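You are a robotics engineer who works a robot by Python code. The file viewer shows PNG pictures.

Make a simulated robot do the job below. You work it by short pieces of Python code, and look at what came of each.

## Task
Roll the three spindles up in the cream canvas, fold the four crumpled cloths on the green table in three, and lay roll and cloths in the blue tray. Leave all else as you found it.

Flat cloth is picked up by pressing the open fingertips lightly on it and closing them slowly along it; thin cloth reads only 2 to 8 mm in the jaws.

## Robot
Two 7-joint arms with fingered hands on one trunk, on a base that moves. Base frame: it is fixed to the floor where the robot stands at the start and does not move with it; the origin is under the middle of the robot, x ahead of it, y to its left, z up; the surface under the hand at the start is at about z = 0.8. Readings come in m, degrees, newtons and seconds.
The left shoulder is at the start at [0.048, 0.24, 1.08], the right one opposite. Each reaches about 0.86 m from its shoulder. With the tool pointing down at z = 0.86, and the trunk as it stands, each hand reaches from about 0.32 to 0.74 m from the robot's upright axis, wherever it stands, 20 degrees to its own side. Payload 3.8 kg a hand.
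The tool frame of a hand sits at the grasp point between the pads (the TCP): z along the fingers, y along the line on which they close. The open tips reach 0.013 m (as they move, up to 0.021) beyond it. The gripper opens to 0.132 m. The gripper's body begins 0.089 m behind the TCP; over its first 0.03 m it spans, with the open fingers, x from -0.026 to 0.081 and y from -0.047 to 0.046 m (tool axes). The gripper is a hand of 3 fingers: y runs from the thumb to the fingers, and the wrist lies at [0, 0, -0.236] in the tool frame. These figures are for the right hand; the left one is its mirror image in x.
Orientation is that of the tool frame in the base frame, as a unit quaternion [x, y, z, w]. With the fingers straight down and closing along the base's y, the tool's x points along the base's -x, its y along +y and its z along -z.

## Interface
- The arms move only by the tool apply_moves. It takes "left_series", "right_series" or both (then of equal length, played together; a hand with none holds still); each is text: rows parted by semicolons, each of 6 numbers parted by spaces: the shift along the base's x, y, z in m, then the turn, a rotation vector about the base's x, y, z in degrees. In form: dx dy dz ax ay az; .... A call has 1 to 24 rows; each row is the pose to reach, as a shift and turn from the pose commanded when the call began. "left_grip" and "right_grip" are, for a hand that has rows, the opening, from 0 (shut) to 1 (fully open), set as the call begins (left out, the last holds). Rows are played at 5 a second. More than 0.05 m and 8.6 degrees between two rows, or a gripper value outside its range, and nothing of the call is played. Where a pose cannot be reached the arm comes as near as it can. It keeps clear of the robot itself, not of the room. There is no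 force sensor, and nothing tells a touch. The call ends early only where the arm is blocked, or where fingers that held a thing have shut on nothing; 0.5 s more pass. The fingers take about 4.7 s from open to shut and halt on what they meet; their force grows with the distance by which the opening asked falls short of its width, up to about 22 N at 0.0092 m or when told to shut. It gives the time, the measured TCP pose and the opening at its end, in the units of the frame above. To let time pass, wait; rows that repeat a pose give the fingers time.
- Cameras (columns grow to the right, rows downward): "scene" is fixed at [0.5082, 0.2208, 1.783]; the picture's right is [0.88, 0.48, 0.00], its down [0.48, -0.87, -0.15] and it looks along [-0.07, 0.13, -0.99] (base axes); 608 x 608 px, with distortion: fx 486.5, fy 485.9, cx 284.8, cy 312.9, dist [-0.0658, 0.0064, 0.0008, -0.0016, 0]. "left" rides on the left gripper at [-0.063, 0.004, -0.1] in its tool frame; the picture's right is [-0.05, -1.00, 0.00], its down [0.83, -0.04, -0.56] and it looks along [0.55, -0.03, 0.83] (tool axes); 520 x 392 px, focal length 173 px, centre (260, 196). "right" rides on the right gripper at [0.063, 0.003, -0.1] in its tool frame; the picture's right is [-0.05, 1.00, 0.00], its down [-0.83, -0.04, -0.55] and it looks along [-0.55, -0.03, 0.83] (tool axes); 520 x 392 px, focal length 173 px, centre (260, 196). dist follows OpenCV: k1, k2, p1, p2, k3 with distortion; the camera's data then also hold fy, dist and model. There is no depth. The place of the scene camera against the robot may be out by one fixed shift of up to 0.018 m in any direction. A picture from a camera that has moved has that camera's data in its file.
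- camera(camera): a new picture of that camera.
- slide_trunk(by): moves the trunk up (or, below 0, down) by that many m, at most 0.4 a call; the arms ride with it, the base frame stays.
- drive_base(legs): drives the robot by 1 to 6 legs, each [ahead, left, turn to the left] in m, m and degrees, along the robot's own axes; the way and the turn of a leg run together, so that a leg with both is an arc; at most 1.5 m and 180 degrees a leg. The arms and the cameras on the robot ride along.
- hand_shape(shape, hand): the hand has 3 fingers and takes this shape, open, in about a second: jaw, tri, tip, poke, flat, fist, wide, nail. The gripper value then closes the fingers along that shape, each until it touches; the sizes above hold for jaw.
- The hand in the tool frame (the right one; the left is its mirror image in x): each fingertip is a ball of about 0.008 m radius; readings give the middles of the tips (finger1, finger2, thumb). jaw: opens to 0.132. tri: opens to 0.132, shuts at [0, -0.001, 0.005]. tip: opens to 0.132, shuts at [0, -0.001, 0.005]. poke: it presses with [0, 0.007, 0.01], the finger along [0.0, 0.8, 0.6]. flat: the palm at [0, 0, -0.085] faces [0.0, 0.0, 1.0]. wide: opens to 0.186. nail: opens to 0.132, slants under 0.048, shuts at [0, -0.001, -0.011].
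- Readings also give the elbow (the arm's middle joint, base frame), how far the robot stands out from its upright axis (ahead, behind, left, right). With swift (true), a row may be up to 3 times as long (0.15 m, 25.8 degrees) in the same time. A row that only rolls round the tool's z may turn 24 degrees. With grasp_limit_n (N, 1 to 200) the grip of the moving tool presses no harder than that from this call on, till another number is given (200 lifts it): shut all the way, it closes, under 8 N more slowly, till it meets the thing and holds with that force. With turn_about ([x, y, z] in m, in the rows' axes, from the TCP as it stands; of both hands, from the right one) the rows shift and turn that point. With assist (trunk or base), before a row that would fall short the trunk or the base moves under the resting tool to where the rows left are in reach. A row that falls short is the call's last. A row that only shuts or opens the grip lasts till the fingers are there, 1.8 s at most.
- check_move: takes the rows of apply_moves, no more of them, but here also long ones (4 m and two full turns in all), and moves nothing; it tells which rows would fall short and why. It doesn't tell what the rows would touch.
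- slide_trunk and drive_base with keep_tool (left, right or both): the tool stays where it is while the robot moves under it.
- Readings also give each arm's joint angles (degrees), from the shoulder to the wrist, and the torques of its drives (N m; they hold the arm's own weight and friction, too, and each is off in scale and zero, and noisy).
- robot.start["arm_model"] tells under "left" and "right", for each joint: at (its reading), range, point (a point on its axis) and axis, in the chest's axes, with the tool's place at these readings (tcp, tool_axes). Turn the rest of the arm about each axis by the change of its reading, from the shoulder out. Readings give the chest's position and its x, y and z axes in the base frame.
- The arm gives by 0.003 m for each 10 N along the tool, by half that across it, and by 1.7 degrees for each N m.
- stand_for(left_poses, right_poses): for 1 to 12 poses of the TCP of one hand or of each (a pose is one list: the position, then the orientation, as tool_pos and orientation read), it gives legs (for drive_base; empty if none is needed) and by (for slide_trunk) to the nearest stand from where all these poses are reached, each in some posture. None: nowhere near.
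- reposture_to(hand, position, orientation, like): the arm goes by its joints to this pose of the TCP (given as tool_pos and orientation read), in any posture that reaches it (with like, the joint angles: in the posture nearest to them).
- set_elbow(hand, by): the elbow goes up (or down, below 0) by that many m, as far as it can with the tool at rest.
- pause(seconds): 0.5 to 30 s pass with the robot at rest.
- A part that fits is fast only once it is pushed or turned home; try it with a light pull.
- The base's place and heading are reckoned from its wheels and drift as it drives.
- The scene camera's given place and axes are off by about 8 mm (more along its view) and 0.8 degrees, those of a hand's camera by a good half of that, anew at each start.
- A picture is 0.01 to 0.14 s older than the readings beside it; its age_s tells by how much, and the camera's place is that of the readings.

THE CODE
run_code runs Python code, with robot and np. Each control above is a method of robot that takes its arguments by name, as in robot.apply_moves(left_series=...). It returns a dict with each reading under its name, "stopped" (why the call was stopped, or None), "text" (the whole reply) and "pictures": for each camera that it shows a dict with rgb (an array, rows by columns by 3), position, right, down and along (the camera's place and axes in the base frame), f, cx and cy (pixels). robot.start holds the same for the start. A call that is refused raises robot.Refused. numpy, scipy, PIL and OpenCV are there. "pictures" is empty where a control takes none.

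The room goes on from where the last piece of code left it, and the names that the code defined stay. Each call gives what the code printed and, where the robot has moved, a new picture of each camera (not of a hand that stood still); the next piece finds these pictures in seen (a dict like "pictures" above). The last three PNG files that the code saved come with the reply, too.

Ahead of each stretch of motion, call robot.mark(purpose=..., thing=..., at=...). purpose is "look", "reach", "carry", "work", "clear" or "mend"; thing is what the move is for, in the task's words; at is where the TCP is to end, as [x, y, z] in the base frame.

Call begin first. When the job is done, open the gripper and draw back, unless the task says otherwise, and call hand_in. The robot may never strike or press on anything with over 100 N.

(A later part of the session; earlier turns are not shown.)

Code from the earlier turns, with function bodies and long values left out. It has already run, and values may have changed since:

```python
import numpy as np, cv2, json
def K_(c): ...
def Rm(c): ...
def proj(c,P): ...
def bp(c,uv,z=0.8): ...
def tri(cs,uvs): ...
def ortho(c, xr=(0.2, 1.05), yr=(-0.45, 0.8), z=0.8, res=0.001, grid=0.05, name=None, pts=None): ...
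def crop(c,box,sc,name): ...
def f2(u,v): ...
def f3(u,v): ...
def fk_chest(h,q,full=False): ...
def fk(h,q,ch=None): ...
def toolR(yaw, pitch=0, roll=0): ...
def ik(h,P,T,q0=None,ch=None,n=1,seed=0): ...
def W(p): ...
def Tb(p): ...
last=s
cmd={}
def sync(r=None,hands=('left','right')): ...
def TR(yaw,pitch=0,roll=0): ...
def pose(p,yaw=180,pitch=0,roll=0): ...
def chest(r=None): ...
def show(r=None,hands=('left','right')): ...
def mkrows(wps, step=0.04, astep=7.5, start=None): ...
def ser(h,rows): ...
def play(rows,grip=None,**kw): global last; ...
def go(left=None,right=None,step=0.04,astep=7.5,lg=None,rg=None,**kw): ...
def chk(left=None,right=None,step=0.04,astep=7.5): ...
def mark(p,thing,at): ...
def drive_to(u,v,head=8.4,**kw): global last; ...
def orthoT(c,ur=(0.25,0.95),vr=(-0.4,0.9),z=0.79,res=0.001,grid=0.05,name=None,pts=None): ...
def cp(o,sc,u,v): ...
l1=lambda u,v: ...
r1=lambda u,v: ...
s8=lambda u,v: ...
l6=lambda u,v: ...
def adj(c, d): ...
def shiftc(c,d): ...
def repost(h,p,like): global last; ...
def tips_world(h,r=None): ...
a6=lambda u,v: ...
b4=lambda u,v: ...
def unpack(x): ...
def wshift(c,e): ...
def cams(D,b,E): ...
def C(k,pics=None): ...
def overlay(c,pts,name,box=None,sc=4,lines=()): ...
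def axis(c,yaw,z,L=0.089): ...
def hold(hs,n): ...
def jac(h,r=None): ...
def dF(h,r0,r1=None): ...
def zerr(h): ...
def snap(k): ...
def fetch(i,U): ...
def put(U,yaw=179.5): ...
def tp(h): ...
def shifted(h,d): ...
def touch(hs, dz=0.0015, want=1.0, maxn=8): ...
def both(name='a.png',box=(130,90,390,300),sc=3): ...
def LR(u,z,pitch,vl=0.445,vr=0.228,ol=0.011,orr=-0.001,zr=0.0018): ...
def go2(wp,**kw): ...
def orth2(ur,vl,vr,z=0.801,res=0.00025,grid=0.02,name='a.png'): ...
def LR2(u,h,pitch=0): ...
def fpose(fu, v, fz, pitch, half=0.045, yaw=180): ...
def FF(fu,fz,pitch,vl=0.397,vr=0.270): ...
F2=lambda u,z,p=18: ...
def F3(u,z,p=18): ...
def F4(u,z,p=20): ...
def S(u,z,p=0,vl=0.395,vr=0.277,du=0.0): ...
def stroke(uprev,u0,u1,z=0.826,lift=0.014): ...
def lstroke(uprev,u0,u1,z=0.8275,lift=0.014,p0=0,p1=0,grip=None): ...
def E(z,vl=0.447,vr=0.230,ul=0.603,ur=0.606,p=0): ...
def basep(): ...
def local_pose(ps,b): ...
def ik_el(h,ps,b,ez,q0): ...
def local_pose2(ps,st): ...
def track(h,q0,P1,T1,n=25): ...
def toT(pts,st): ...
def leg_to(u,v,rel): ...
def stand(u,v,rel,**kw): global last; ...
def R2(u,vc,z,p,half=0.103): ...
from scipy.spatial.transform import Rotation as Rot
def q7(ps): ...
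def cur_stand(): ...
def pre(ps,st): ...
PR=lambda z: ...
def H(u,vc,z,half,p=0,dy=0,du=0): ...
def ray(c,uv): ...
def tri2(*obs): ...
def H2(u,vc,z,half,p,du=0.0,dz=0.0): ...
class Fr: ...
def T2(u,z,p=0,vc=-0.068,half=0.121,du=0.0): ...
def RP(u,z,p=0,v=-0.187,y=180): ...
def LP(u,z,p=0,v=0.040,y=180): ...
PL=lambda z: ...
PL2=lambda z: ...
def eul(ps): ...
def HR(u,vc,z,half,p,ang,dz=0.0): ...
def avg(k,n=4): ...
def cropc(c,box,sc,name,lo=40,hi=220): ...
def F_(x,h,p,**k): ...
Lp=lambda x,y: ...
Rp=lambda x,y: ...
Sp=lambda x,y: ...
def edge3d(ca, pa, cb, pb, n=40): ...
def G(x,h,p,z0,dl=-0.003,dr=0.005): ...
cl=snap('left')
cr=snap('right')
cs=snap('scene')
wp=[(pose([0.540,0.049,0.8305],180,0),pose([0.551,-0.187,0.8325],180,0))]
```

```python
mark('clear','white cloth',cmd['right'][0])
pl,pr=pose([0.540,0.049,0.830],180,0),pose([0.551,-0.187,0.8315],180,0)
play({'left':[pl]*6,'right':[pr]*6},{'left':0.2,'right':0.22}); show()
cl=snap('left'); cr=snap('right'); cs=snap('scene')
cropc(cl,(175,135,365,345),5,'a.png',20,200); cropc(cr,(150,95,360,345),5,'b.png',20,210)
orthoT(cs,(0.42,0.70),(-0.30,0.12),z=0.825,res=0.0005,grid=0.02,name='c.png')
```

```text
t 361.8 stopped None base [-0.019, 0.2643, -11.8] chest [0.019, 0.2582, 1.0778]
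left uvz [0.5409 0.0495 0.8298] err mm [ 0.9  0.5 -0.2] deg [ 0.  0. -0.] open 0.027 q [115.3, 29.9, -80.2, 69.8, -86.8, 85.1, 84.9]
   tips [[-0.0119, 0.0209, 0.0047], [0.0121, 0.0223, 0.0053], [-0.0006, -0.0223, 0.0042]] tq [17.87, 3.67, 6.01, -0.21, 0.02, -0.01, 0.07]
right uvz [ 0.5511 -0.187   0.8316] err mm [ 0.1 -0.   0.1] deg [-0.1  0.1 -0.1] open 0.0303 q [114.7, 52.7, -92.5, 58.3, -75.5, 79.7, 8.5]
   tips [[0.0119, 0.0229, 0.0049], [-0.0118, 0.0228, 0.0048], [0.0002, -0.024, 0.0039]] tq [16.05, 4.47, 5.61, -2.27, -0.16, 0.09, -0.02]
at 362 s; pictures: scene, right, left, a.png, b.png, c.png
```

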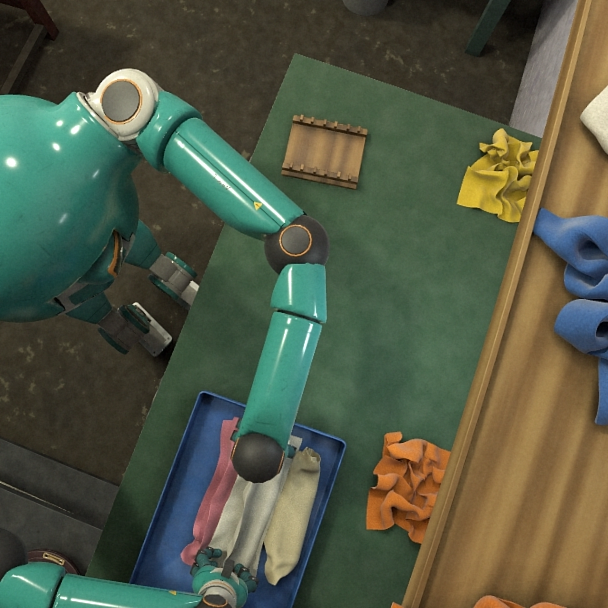

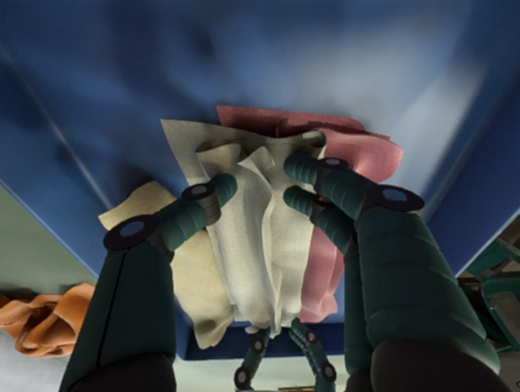

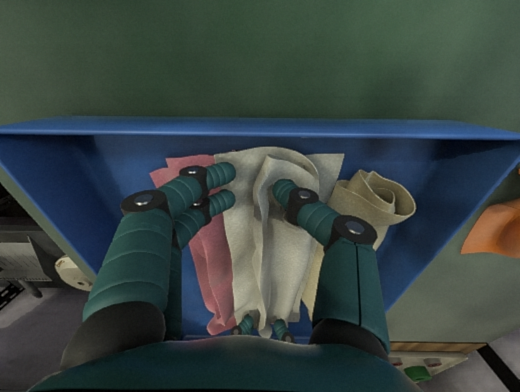

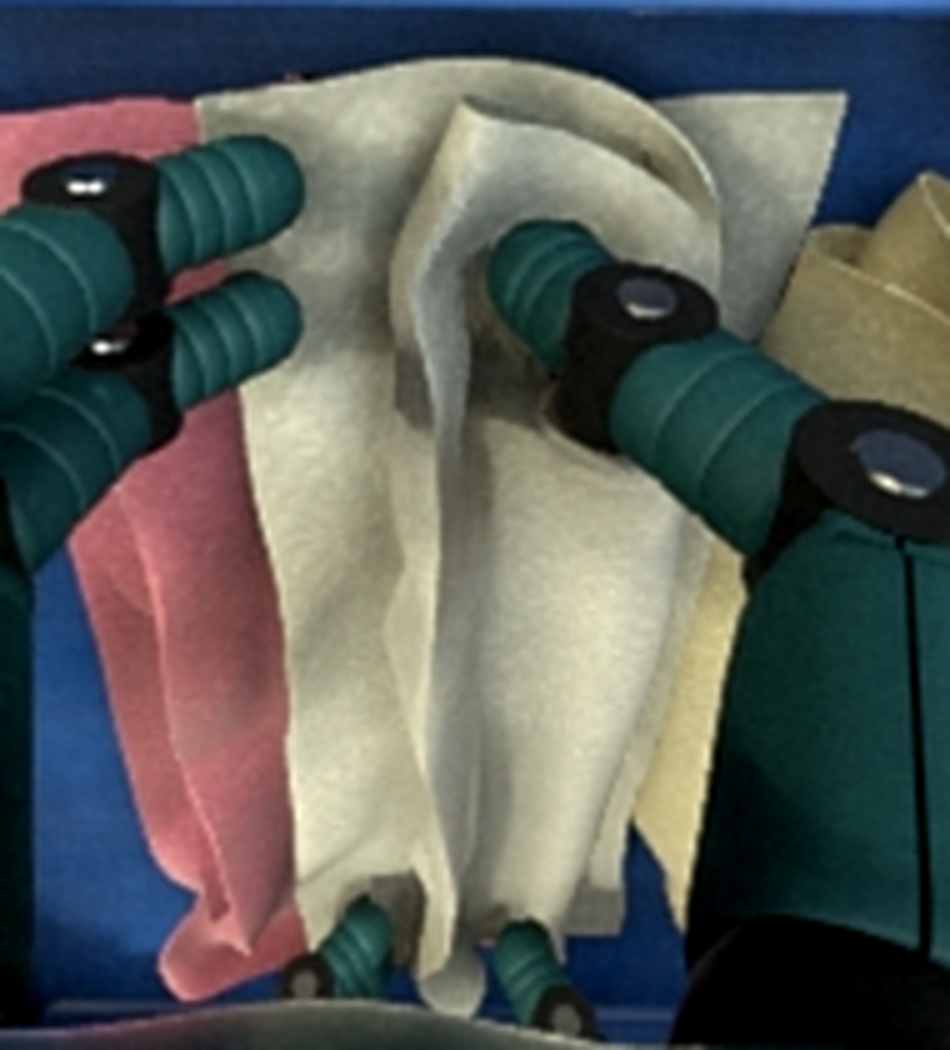

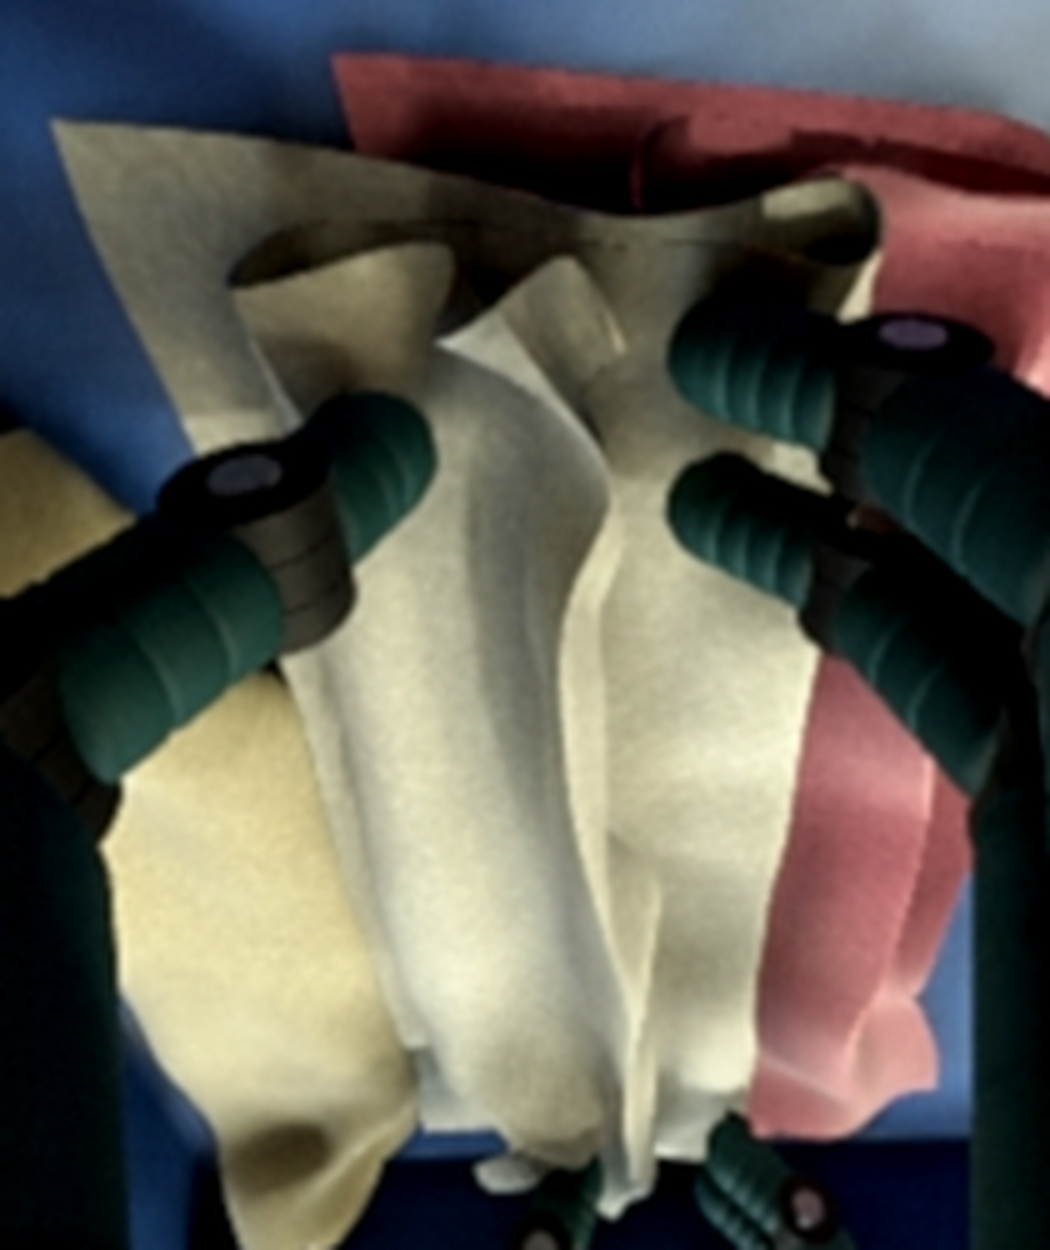

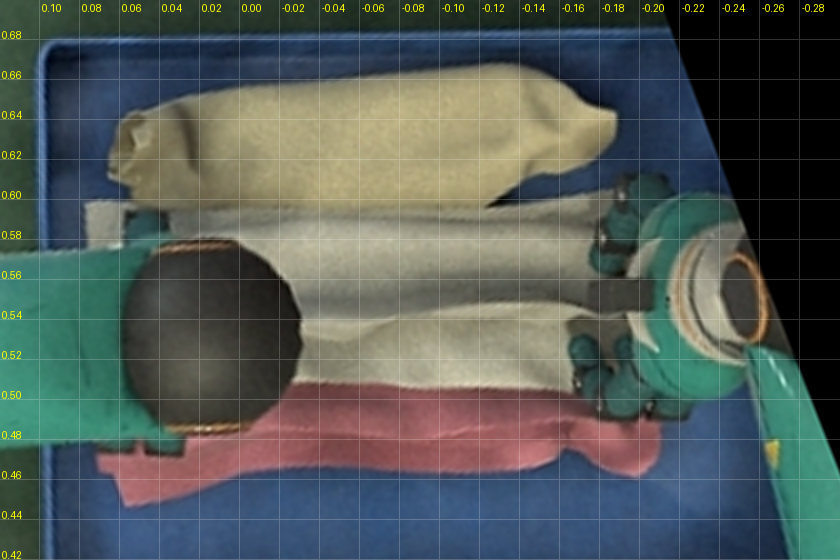

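```python
def tpose(tu,v,tz,pitch,half=0.0232,yaw=180):
    M=TR(yaw,pitch); return (W([tu,v,tz])-M@np.array([0,-half,0.004]),M)
print(np.round(Tb(tips_world('left')),4),np.round(Tb(tips_world('right')),4))
wp=[(tpose(0.562,0.047,0.8335,-6),tpose(0.574,-0.185,0.836,-6)),
    (tpose(0.548,0.042,0.8335,-12),tpose(0.558,-0.178,0.836,-12)),
    (tpose(0.520,0.038,0.8335,-15),tpose(0.528,-0.174,0.837,-15)),
    (tpose(0.512,0.038,0.85,-14),tpose(0.52,-0.174,0.853,-14)),
    (pose([0.49,0.05,0.90],180,0),pose([0.495,-0.16,0.90],180,0))]
r=chk(left=[w[0] for w in wp],right=[w[1] for w in wp],step=0.012)
```

```text
[[0.52   0.0614 0.8251]
 [0.5186 0.0374 0.8245]
 [0.5632 0.0501 0.8256]] [[ 0.5282 -0.1989  0.8268]
 [ 0.5283 -0.1752  0.8268]
 [ 0.5751 -0.1873  0.8277]]
10 rows: every row is in reach
left fingertips at the last pose, as now bent (base frame): [[0.455, 0.13, 0.895], [0.458, 0.107, 0.895], [0.5, 0.125, 0.896]]
right fingertips at the last pose, as now bent (base frame): [[0.493, -0.101, 0.895], [0.489, -0.077, 0.895], [0.537, -0.082, 0.896]]
at 362 s; pictures: scene
```

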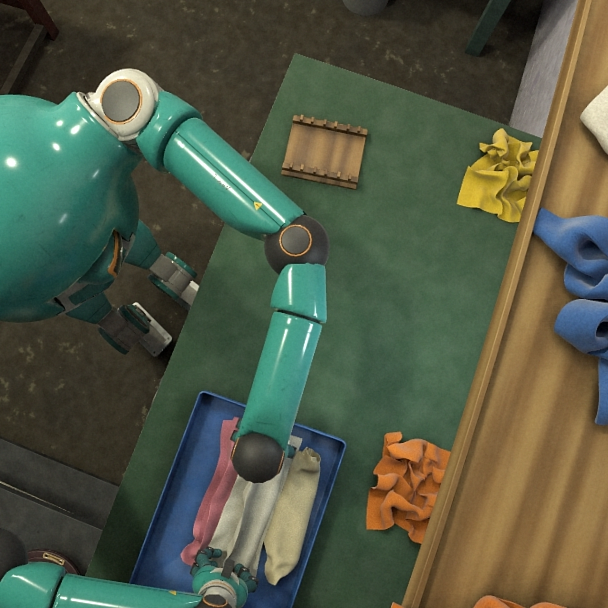

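```python
mark('work','white cloth',wp[2][1][0])
go2(wp[:3],step=0.008,astep=4)
cl=snap('left'); cr=snap('right'); cs=snap('scene')
cropc(cl,(175,125,385,345),4,'a.png',20,200); cropc(cr,(130,95,360,345),4,'b.png',20,210)
```

```text
at 364 s; pictures: scene, right, left, a.png, b.png
```

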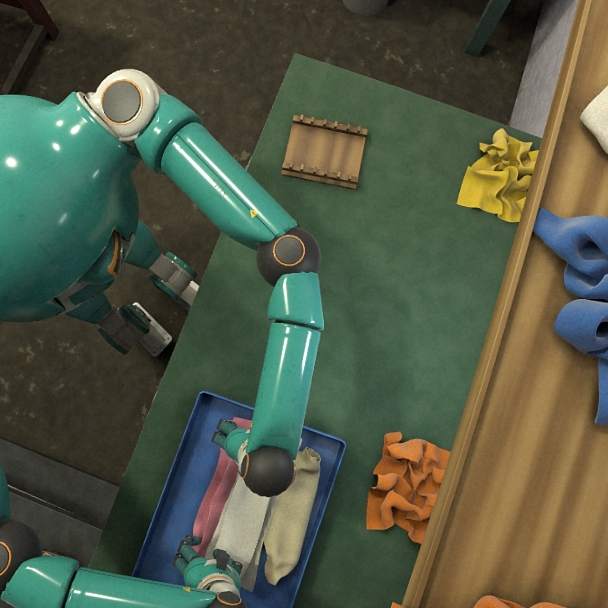

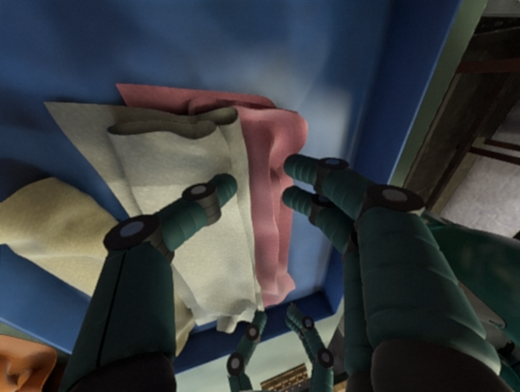

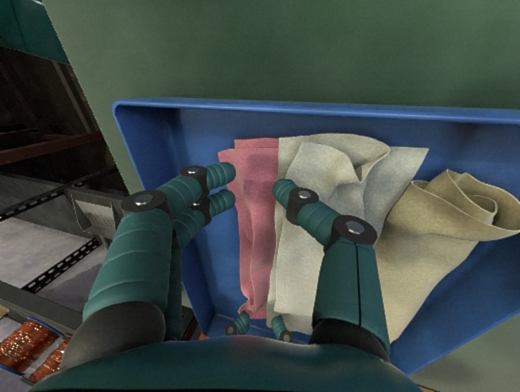

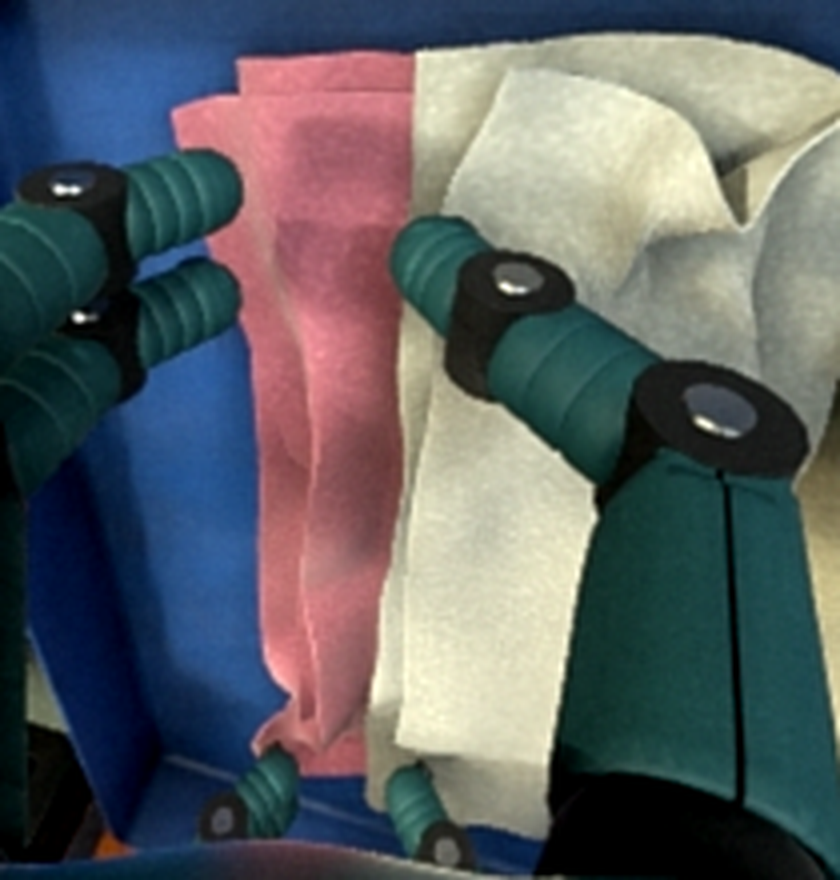

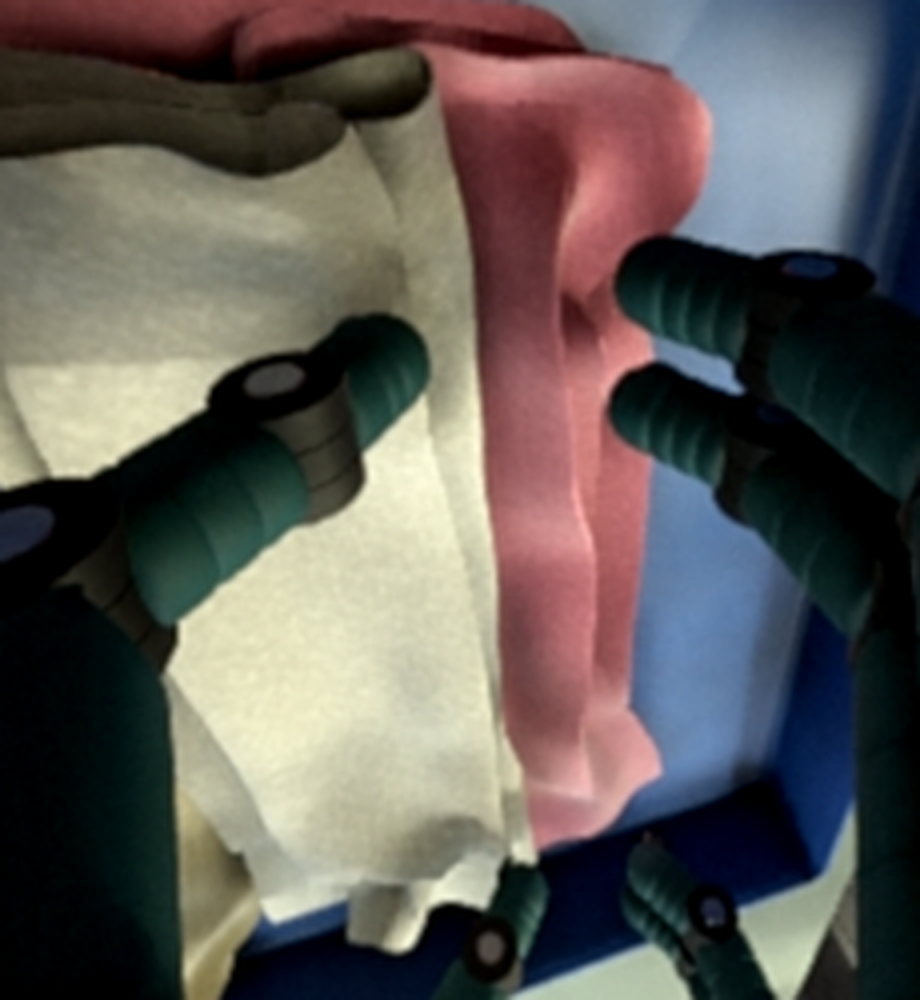

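```python
wp2=[(tpose(0.518,0.038,0.852,-13),tpose(0.526,-0.174,0.855,-13)),(pose([0.56,0.15,0.93],172,10),pose([0.55,-0.08,0.93],172,10))]
chk(left=[w[0] for w in wp2],right=[w[1] for w in wp2])
mark('clear','white cloth',wp2[-1][1][0])
go2(wp2[:1]+wp2[1:],step=0.025,lg=0.22,rg=0.22); show()
cl=snap('left'); cr=snap('right'); cs=snap('scene')
orthoT(cs,(0.70,0.92),(-0.08,0.20),z=0.805,res=0.0003,grid=0.02,name='a.png')
```

```text
6 rows: every row is in reach
left fingertips at the last pose, as now bent (base frame): [[0.513, 0.243, 0.921], [0.512, 0.219, 0.921], [0.555, 0.231, 0.93]]
right fingertips at the last pose, as now bent (base frame): [[0.535, -0.01, 0.921], [0.535, 0.014, 0.922], [0.581, 0.002, 0.93]]
t 365.8 stopped None base [-0.019, 0.2643, -11.8] chest [0.019, 0.2577, 1.0775]
left uvz [0.5609 0.1504 0.9296] err mm [ 0.9  0.4 -0.4] deg [-0.1  0.  -0.2] open 0.0296 q [120.7, 51.1, -76.5, 95.5, -88.8, 91.3, 83.3]
   tips [[-0.012, 0.0235, 0.0046], [0.0124, 0.0227, 0.0057], [-0.0002, -0.0244, 0.0042]] tq [16.06, 3.32, 6.2, -1.07, -0.1, 0.08, 0.1]
right uvz [ 0.5499 -0.0798  0.9306] err mm [-0.1  0.2  0.6] deg [ 0.  -0.   0.3] open 0.03 q [125.9, 57.5, -89.8, 82.5, -78.1, 77.4, 38.6]
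   tips [[0.0119, 0.0229, 0.0049], [-0.0128, 0.0219, 0.005], [0.0002, -0.024, 0.0039]] tq [13.86, 3.54, 6.82, -2.96, -0.21, -0.07, -0.11]
at 366 s; pictures: scene, right, left, a.png
```

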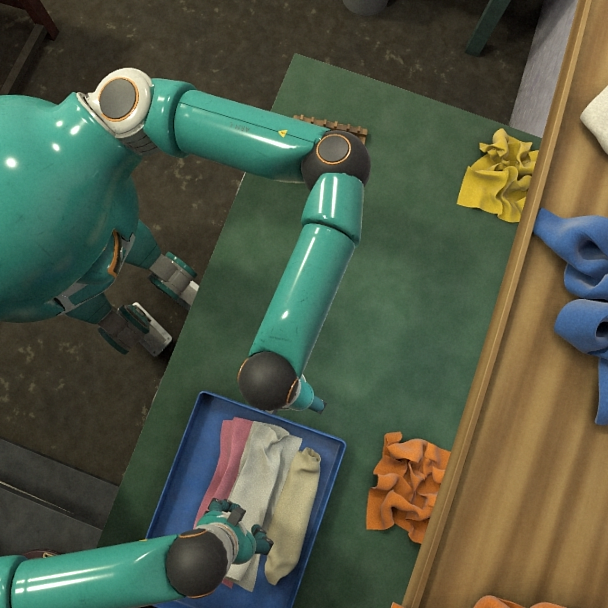

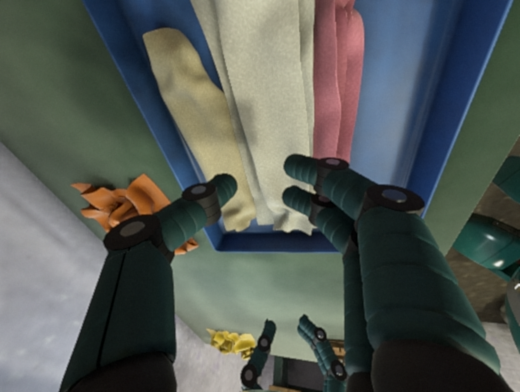

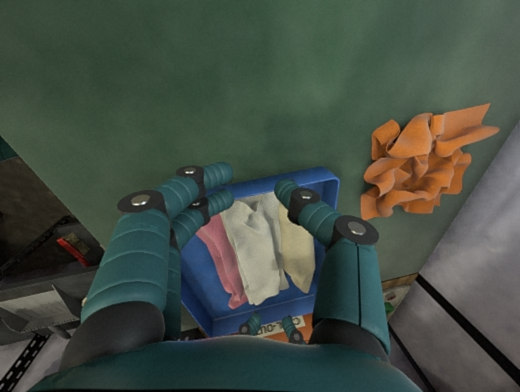

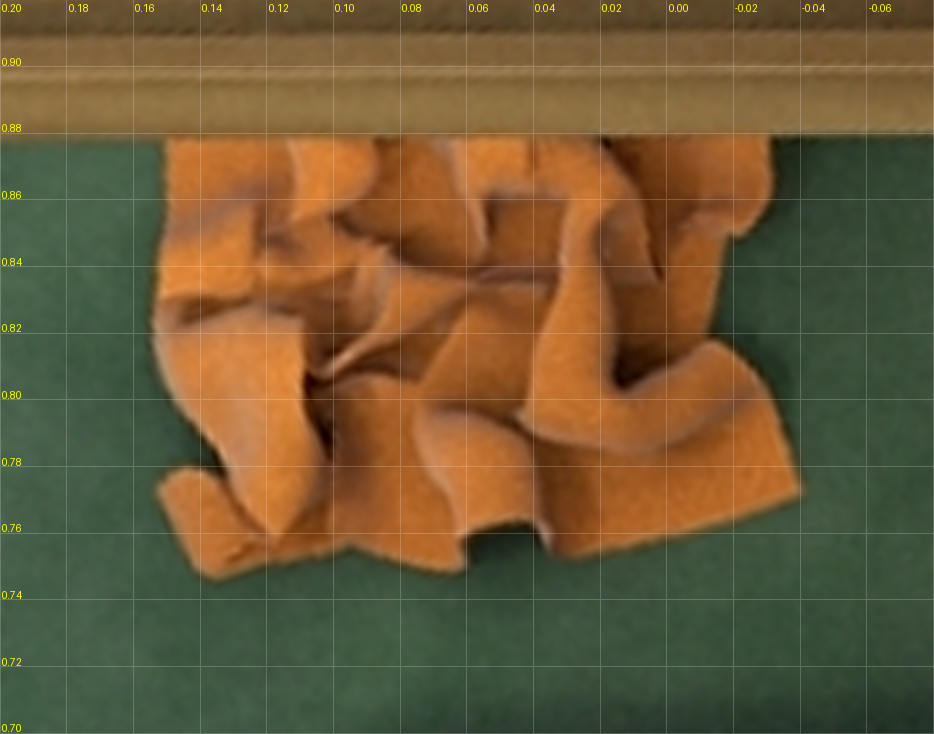

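```python
cl=avg('left'); cs=avg('scene'); cr=avg('right')
orthoT(cs,(0.42,0.70),(-0.30,0.12),z=0.825,res=0.0005,grid=0.02,name='a.png')
cropc(cl,(350,90,510,230),6,'b.png',20,220)
orthoT(cr,(0.44,0.68),(-0.24,0.10),z=0.825,res=0.0004,grid=0.02,name='c.png')
```

```text
at 366 s; pictures: a.png, b.png, c.png
```

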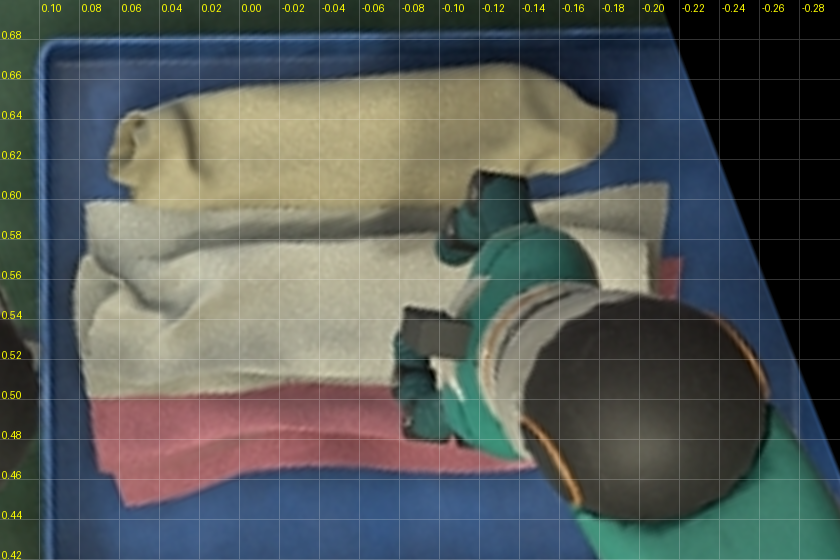

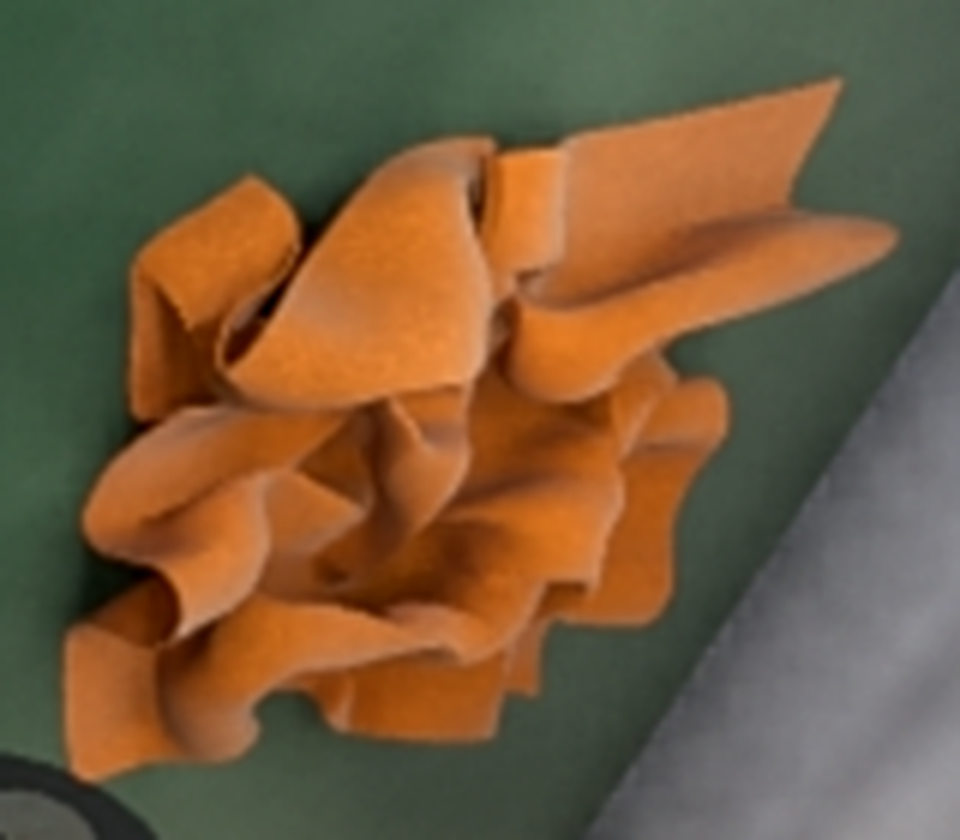

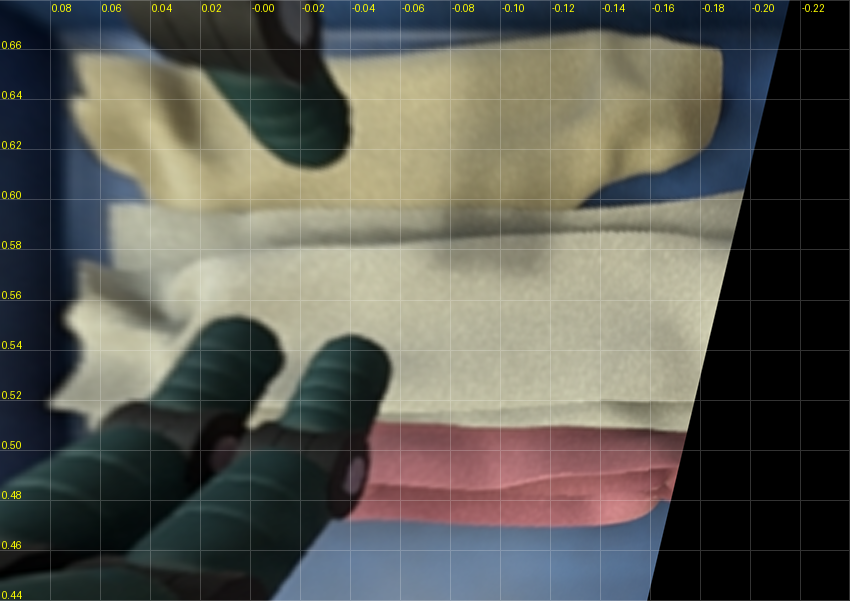

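```python
def p7(ps): return list(map(float,ps[0]))+list(map(float,Rot.from_matrix(ps[1]).as_quat()))
for nm,L_,R_ in [('p0',pose([0.775,0.125,0.8125],180,0),pose([0.79,-0.012,0.814],190,0)),('p20',fpose(0.762,0.125,0.808,20,0.0195),fpose(0.772,-0.015,0.808,20,0.0195))]:
    r=robot.stand_for(left_poses=[p7(L_)],right_poses=[p7(R_)]); print(nm,r['text'])
print(robot.start['text'][:1500])
```

```text
p0 legs: [[0.225, -0.075, 0.0], [0.0, 0.0, 15.0]]
by: 0.0
p20 legs: [[0.225, -0.075, 0.0], [0.0, 0.0, 15.0]]
by: 0.0
time_s: 0.0
left_tool_pos: [0.3248, 0.465, 1.0045]
left_orientation: [-0.003, 1.0, -0.002, 0.001]
left_opening: 0.1317
left_shape: jaw
left_fingertips: [[-0.0117, 0.0742, 0.0047], [0.0118, 0.0743, 0.0055], [0.0001, -0.0748, 0.0046]]
left_joint angles: [-54.1, 94.6, 99.4, 113.1, -69.1, 102.9, -66.5]
left_joint torques: [1.3, 0.32, 5.75, -1.44, -0.02, -0.04, 0.06]
left_elbow: [0.0491, 0.553, 1.1629]
right_tool_pos: [0.3705, 0.0067, 0.9587]
right_orientation: [-0.001, 1.0, 0.004, 0.0]
right_opening: 0.1317
right_shape: jaw
right_fingertips: [[0.0107, 0.0738, 0.0048], [-0.012, 0.0742, 0.0049], [-0.0003, -0.0747, 0.0041]]
right_joint angles: [169.5, 39.7, -121.1, 114.3, -40.8, 54.5, 164.9]
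right_joint torques: [10.28, 3.93, 3.81, -4.81, -0.13, 0.01, -0.13]
right_elbow: [0.286, -0.2379, 1.348]
trunk travel left (down, up): [-0.375, 0.107]
robot x, y, heading: [0.0015, 0.0029, 0.0]
stands out: [0.42, 0.28, 0.62, 0.31]
chest position: [0.0411, 0.0001, 1.0743]
chest axes: [[0.8928, 0.0, -0.4505], [0.0, 1.0, 0.0], [0.4505, 0.0, 0.8928]]
at 366 s; pictures: scene
```

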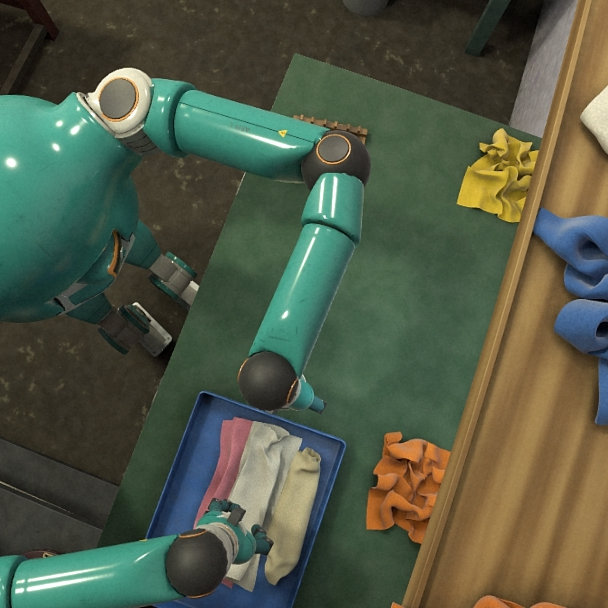

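```python
print('elbow now',np.round(Tb(last['right_elbow']),3), last['chest position'] if 'chest position' in last else '')
ST=(0.11,0.19,-12)
hl=pose([0.745,0.16,0.875],180,15); hr=pose([0.755,-0.02,0.885],188,25)
pl,pr=pre(hl,ST),pre(hr,ST)
print(eul(pl),eul(pr))
r=chk(left=[pl],right=[pr])
print([k for k in last.keys()])
```

```text
elbow now [ 0.238 -0.205  1.176] [0.019, 0.2577, 1.0775]
(array([0.644, 0.144, 0.875]), array([ 0.26, -0.04, -0.97]), array([-0.96,  0.14, -0.26])) (array([ 0.628, -0.036,  0.885]), array([ 0.42, -0.06, -0.91]), array([-0.91, -0.01, -0.42]))
3 rows: every row is in reach
left fingertips at the last pose, as now bent (base frame): [[0.596, 0.249, 0.864], [0.596, 0.225, 0.864], [0.641, 0.237, 0.877]]
right fingertips at the last pose, as now bent (base frame): [[0.61, 0.042, 0.872], [0.608, 0.066, 0.871], [0.65, 0.061, 0.892]]
['stopped', 'text', 'time_s', 'left_tool_pos', 'left_orientation', 'left_opening', 'left_shape', 'left_fingertips', 'left_joint angles', 'left_joint torques', 'left_elbow', 'right_tool_pos', 'right_orientation', 'right_opening', 'right_shape', 'right_fingertips', 'right_joint angles', 'right_joint torques', 'right_elbow', "left joints allow a turn about the tool's z of", "right joints allow a turn about the tool's z of", 'trunk travel left (down, up)', 'robot x, y, heading', 'stands out', 'chest position', 'chest axes', 'pictures']
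at 366 s; pictures: scene
```

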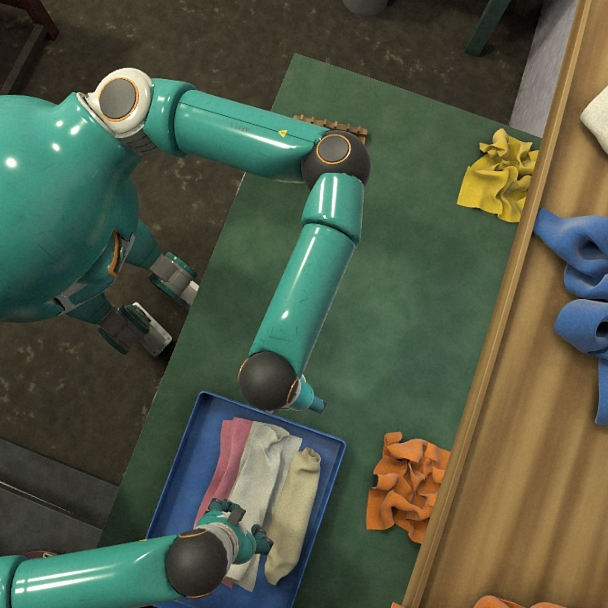

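```python
hl=pose([0.745,0.15,0.875],180,15); hr=pose([0.755,-0.025,0.893],188,25)
pl,pr=pre(hl,ST),pre(hr,ST)
mark('reach','orange cloth',hr[0])
go(left=[pl],right=[pr],step=0.035,lg=0.17,rg=0.17)
e=np.array(last['right_elbow']); s=cur_stand(); eT=np.array(Tb(e)).ravel()
loc=Rot.from_euler('z',-s[2],degrees=True).apply(eT-np.array([s[0],s[1],0])); e2=Rot.from_euler('z',ST[2],degrees=True).apply(loc)+np.array([ST[0],ST[1],0])
print('elbow',np.round(eT,3),'->',np.round(e2,3))
if e2[1]>-0.235:
    r=stand(*ST); show(); print(cur_stand(), r['stopped'])
    orth2((0.70,0.86),(0.07,0.21),(-0.08,0.06),z=0.803,res=0.00025,grid=0.01,name='a.png')
```

```text
elbow [ 0.273 -0.173  1.152] -> [ 0.422 -0.206  1.152]
t 368.6 stopped None base [0.0749, 0.21, -3.9] chest [0.1179, 0.2032, 1.0786]
left uvz [0.7438 0.1476 0.8745] err mm [0. 0. 0.] deg [0. 0. 0.] open 0.0233 q [116.0, 46.6, -80.8, 81.2, -97.4, 81.9, 73.2]
   tips [[-0.0116, 0.0201, 0.0055], [0.0113, 0.0192, 0.0051], [0.0003, -0.0217, 0.0033]] tq [17.45, 4.64, 6.35, -0.65, -0.2, -0.01, 0.02]
right uvz [ 0.7521 -0.0277  0.8921] err mm [0. 0. 0.] deg [0. 0. 0.] open 0.0229 q [122.7, 48.6, -92.1, 80.3, -94.6, 62.7, 42.0]
   tips [[0.0117, 0.0194, 0.0047], [-0.0123, 0.0186, 0.0044], [-0.0001, -0.0206, 0.0039]] tq [15.64, 4.71, 6.48, -2.9, -0.32, -0.27, -0.2]
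(np.float64(0.10477393373703425), np.float64(0.1968055710829029), -12.3) None
at 369 s; pictures: scene, right, left, a.png
```

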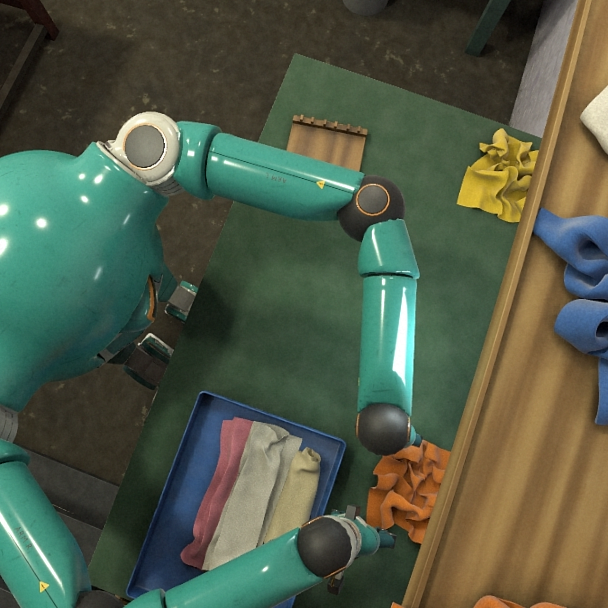

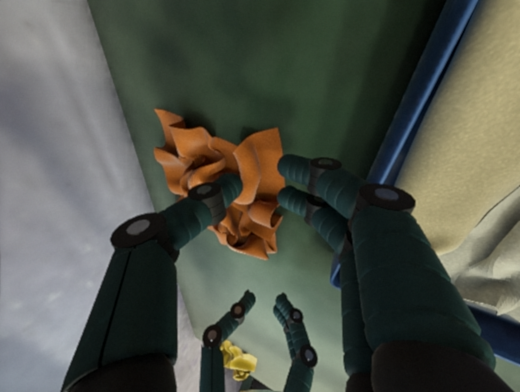

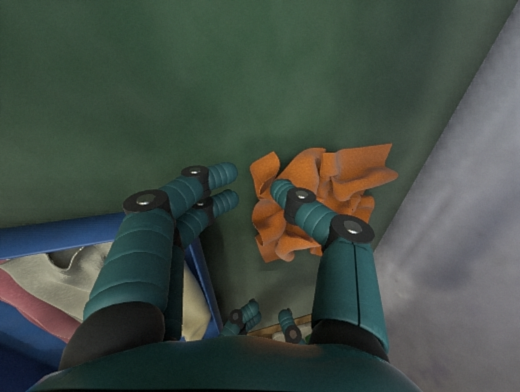

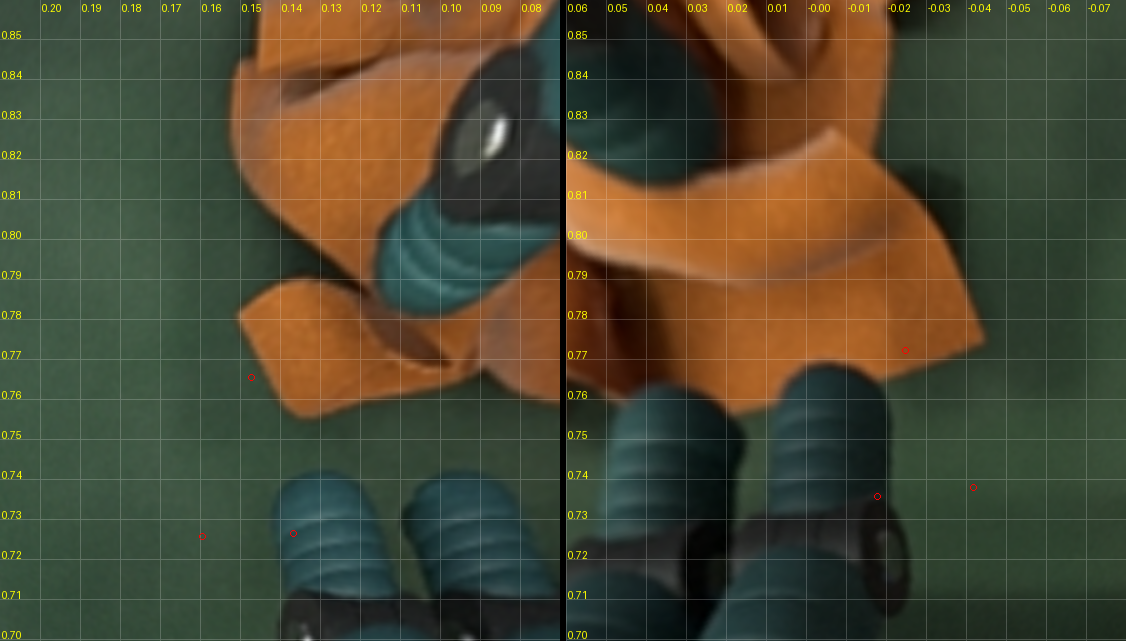

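```python
cl0=cl; cr0=cr
cl=avg('left'); cr=avg('right')
cropc(cl,(235,135,345,225),9,'a.png',10,190); cropc(cr,(200,115,300,270),6,'b.png',10,190)
```

```text
at 369 s; pictures: a.png, b.png
```

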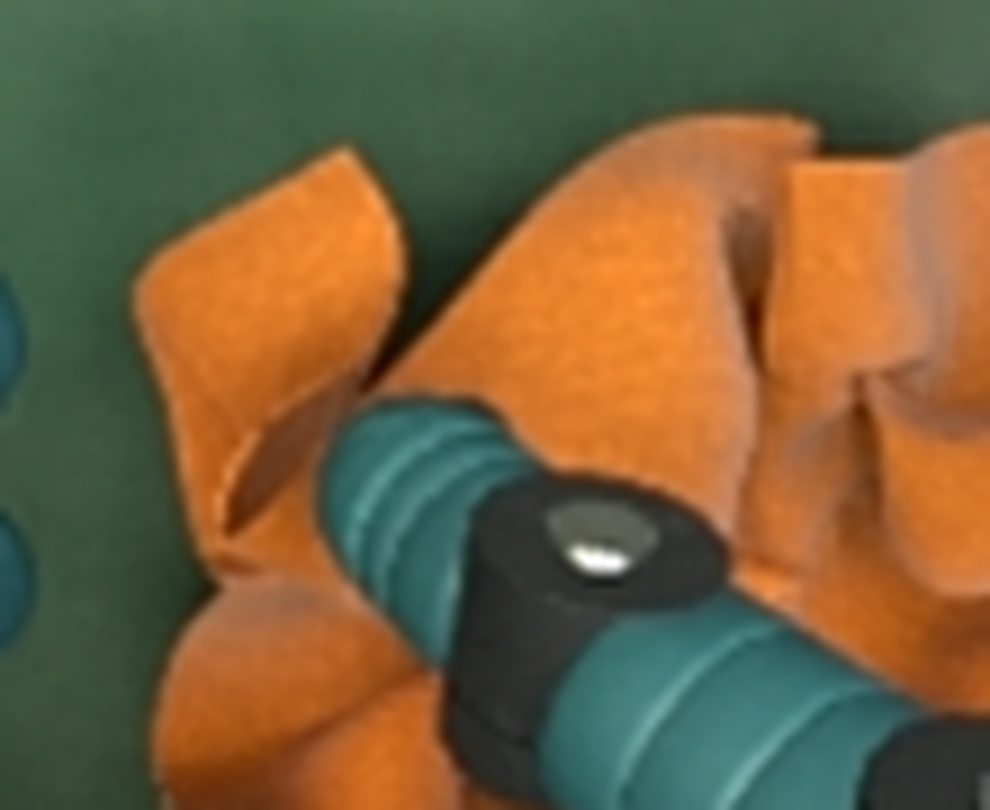

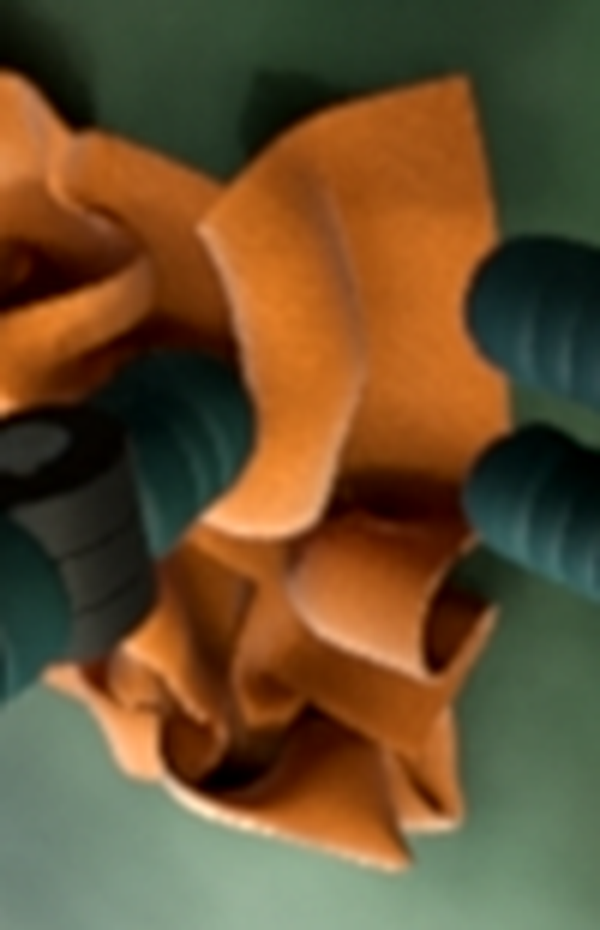

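```python
A=lambda x,y:(235+x/9,135+y/9); B0=lambda x,y:(350+x/6,90+y/6); Rr=lambda x,y:(200+x/6,115+y/6)
print('tip',tri2((cl,A(345,148)),(cl0,B0(252,175))))
print('foldL',tri2((cl,A(135,290)),(cl0,B0(133,262))))
print('edgebump',tri2((cl,A(250,430)),(cl0,B0(188,330))))
print('foldR',tri2((cl,A(215,555)),(cl0,B0(138,418))))
print('ridge apex',tri2((cl0,B0(225,372)),(cr,Rr(410,868))))
print('r460',tri2((cl,A(135,290)),(cr,Rr(460,825))), tri2((cl,A(250,430)),(cr,Rr(440,815))))
print('NR',tri2((cl0,B0(92,780)),(cr,Rr(467,75))))
for nm,px in [('FL',(391,144))]: print(nm,np.round(Tb(bp(cl,px,0.802)),3))
print('FR',np.round(Tb(bp(cr,(156,109),0.802)),3))
cropc(cr,(145,100,245,215),8,'a.png',10,190); cropc(cl,(310,135,410,235),8,'b.png',10,190)
```

```text
tip (array([0.7846, 0.1479, 0.7948]), np.float64(0.0006))
foldL (array([0.7579, 0.1311, 0.7952]), np.float64(0.0006))
edgebump (array([0.7713, 0.1143, 0.8037]), np.float64(0.0008))
foldR (array([0.7694, 0.0895, 0.797 ]), np.float64(0.0002))
ridge apex (array([0.7533, 0.1174, 0.8351]), np.float64(0.0002))
r460 (array([0.753 , 0.1351, 0.805 ]), np.float64(0.003)) (array([0.7602, 0.1218, 0.8167]), np.float64(0.0072))
NR (array([ 0.7797, -0.0413,  0.8022]), np.float64(0.0052))
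FL [[0.94  0.151 0.802]]
FR [[ 0.95  -0.039  0.802]]
at 369 s; pictures: a.png, b.png
```

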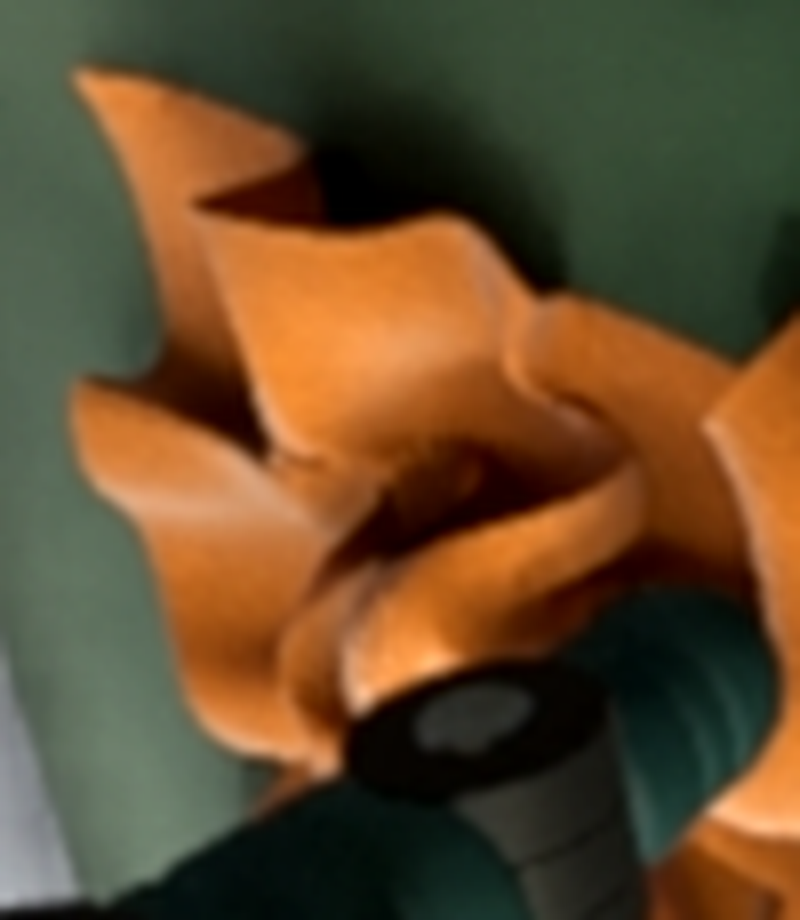

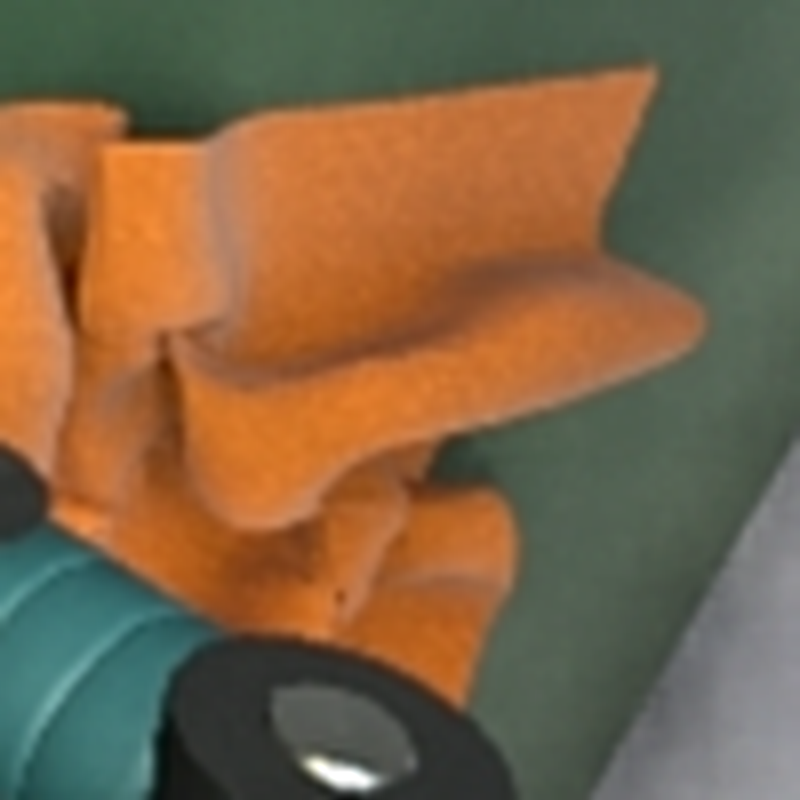

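```python
def pinL(u,v,z=0.8065,p=18,y=180): return fpose(u,v,z,p,0.0197,y)
def pinR(u,v,z=0.8075,p=22,y=192): return fpose(u,v,z,p,0.019,y)
path=[((0.769,0.152),(0.7755,-0.019)),((0.752,0.19),(0.764,-0.012)),((0.75,0.28),(0.762,0.06)),((0.745,0.365),(0.76,0.14)),((0.71,0.415),(0.72,0.19)),((0.615,0.435),(0.615,0.21))]
Lw=[pinL(0.767,0.153,0.83)]+[pinL(*a) for a,b in path]; Rw=[pinR(0.773,-0.019,0.835)]+[pinR(*b) for a,b in path]
r=chk(left=Lw,right=Rw,step=0.03)
mark('reach','orange cloth',Rw[1][0])
go(left=Lw[:2],right=Rw[:2],step=0.02); print(zerr('left'),zerr('right'))
orth2((0.70,0.86),(0.07,0.21),(-0.08,0.06),z=0.802,res=0.00025,grid=0.01,name='a.png')
```

```text
16 rows: every row is in reach
left fingertips at the last pose, as now bent (base frame): [[0.542, 0.532, 0.807], [0.546, 0.508, 0.807], [0.582, 0.526, 0.82]]
right fingertips at the last pose, as now bent (base frame): [[0.581, 0.286, 0.809], [0.573, 0.309, 0.807], [0.611, 0.311, 0.823]]
1.657082629337725 2.602090456358175
at 370 s; pictures: scene, right, left, a.png
```

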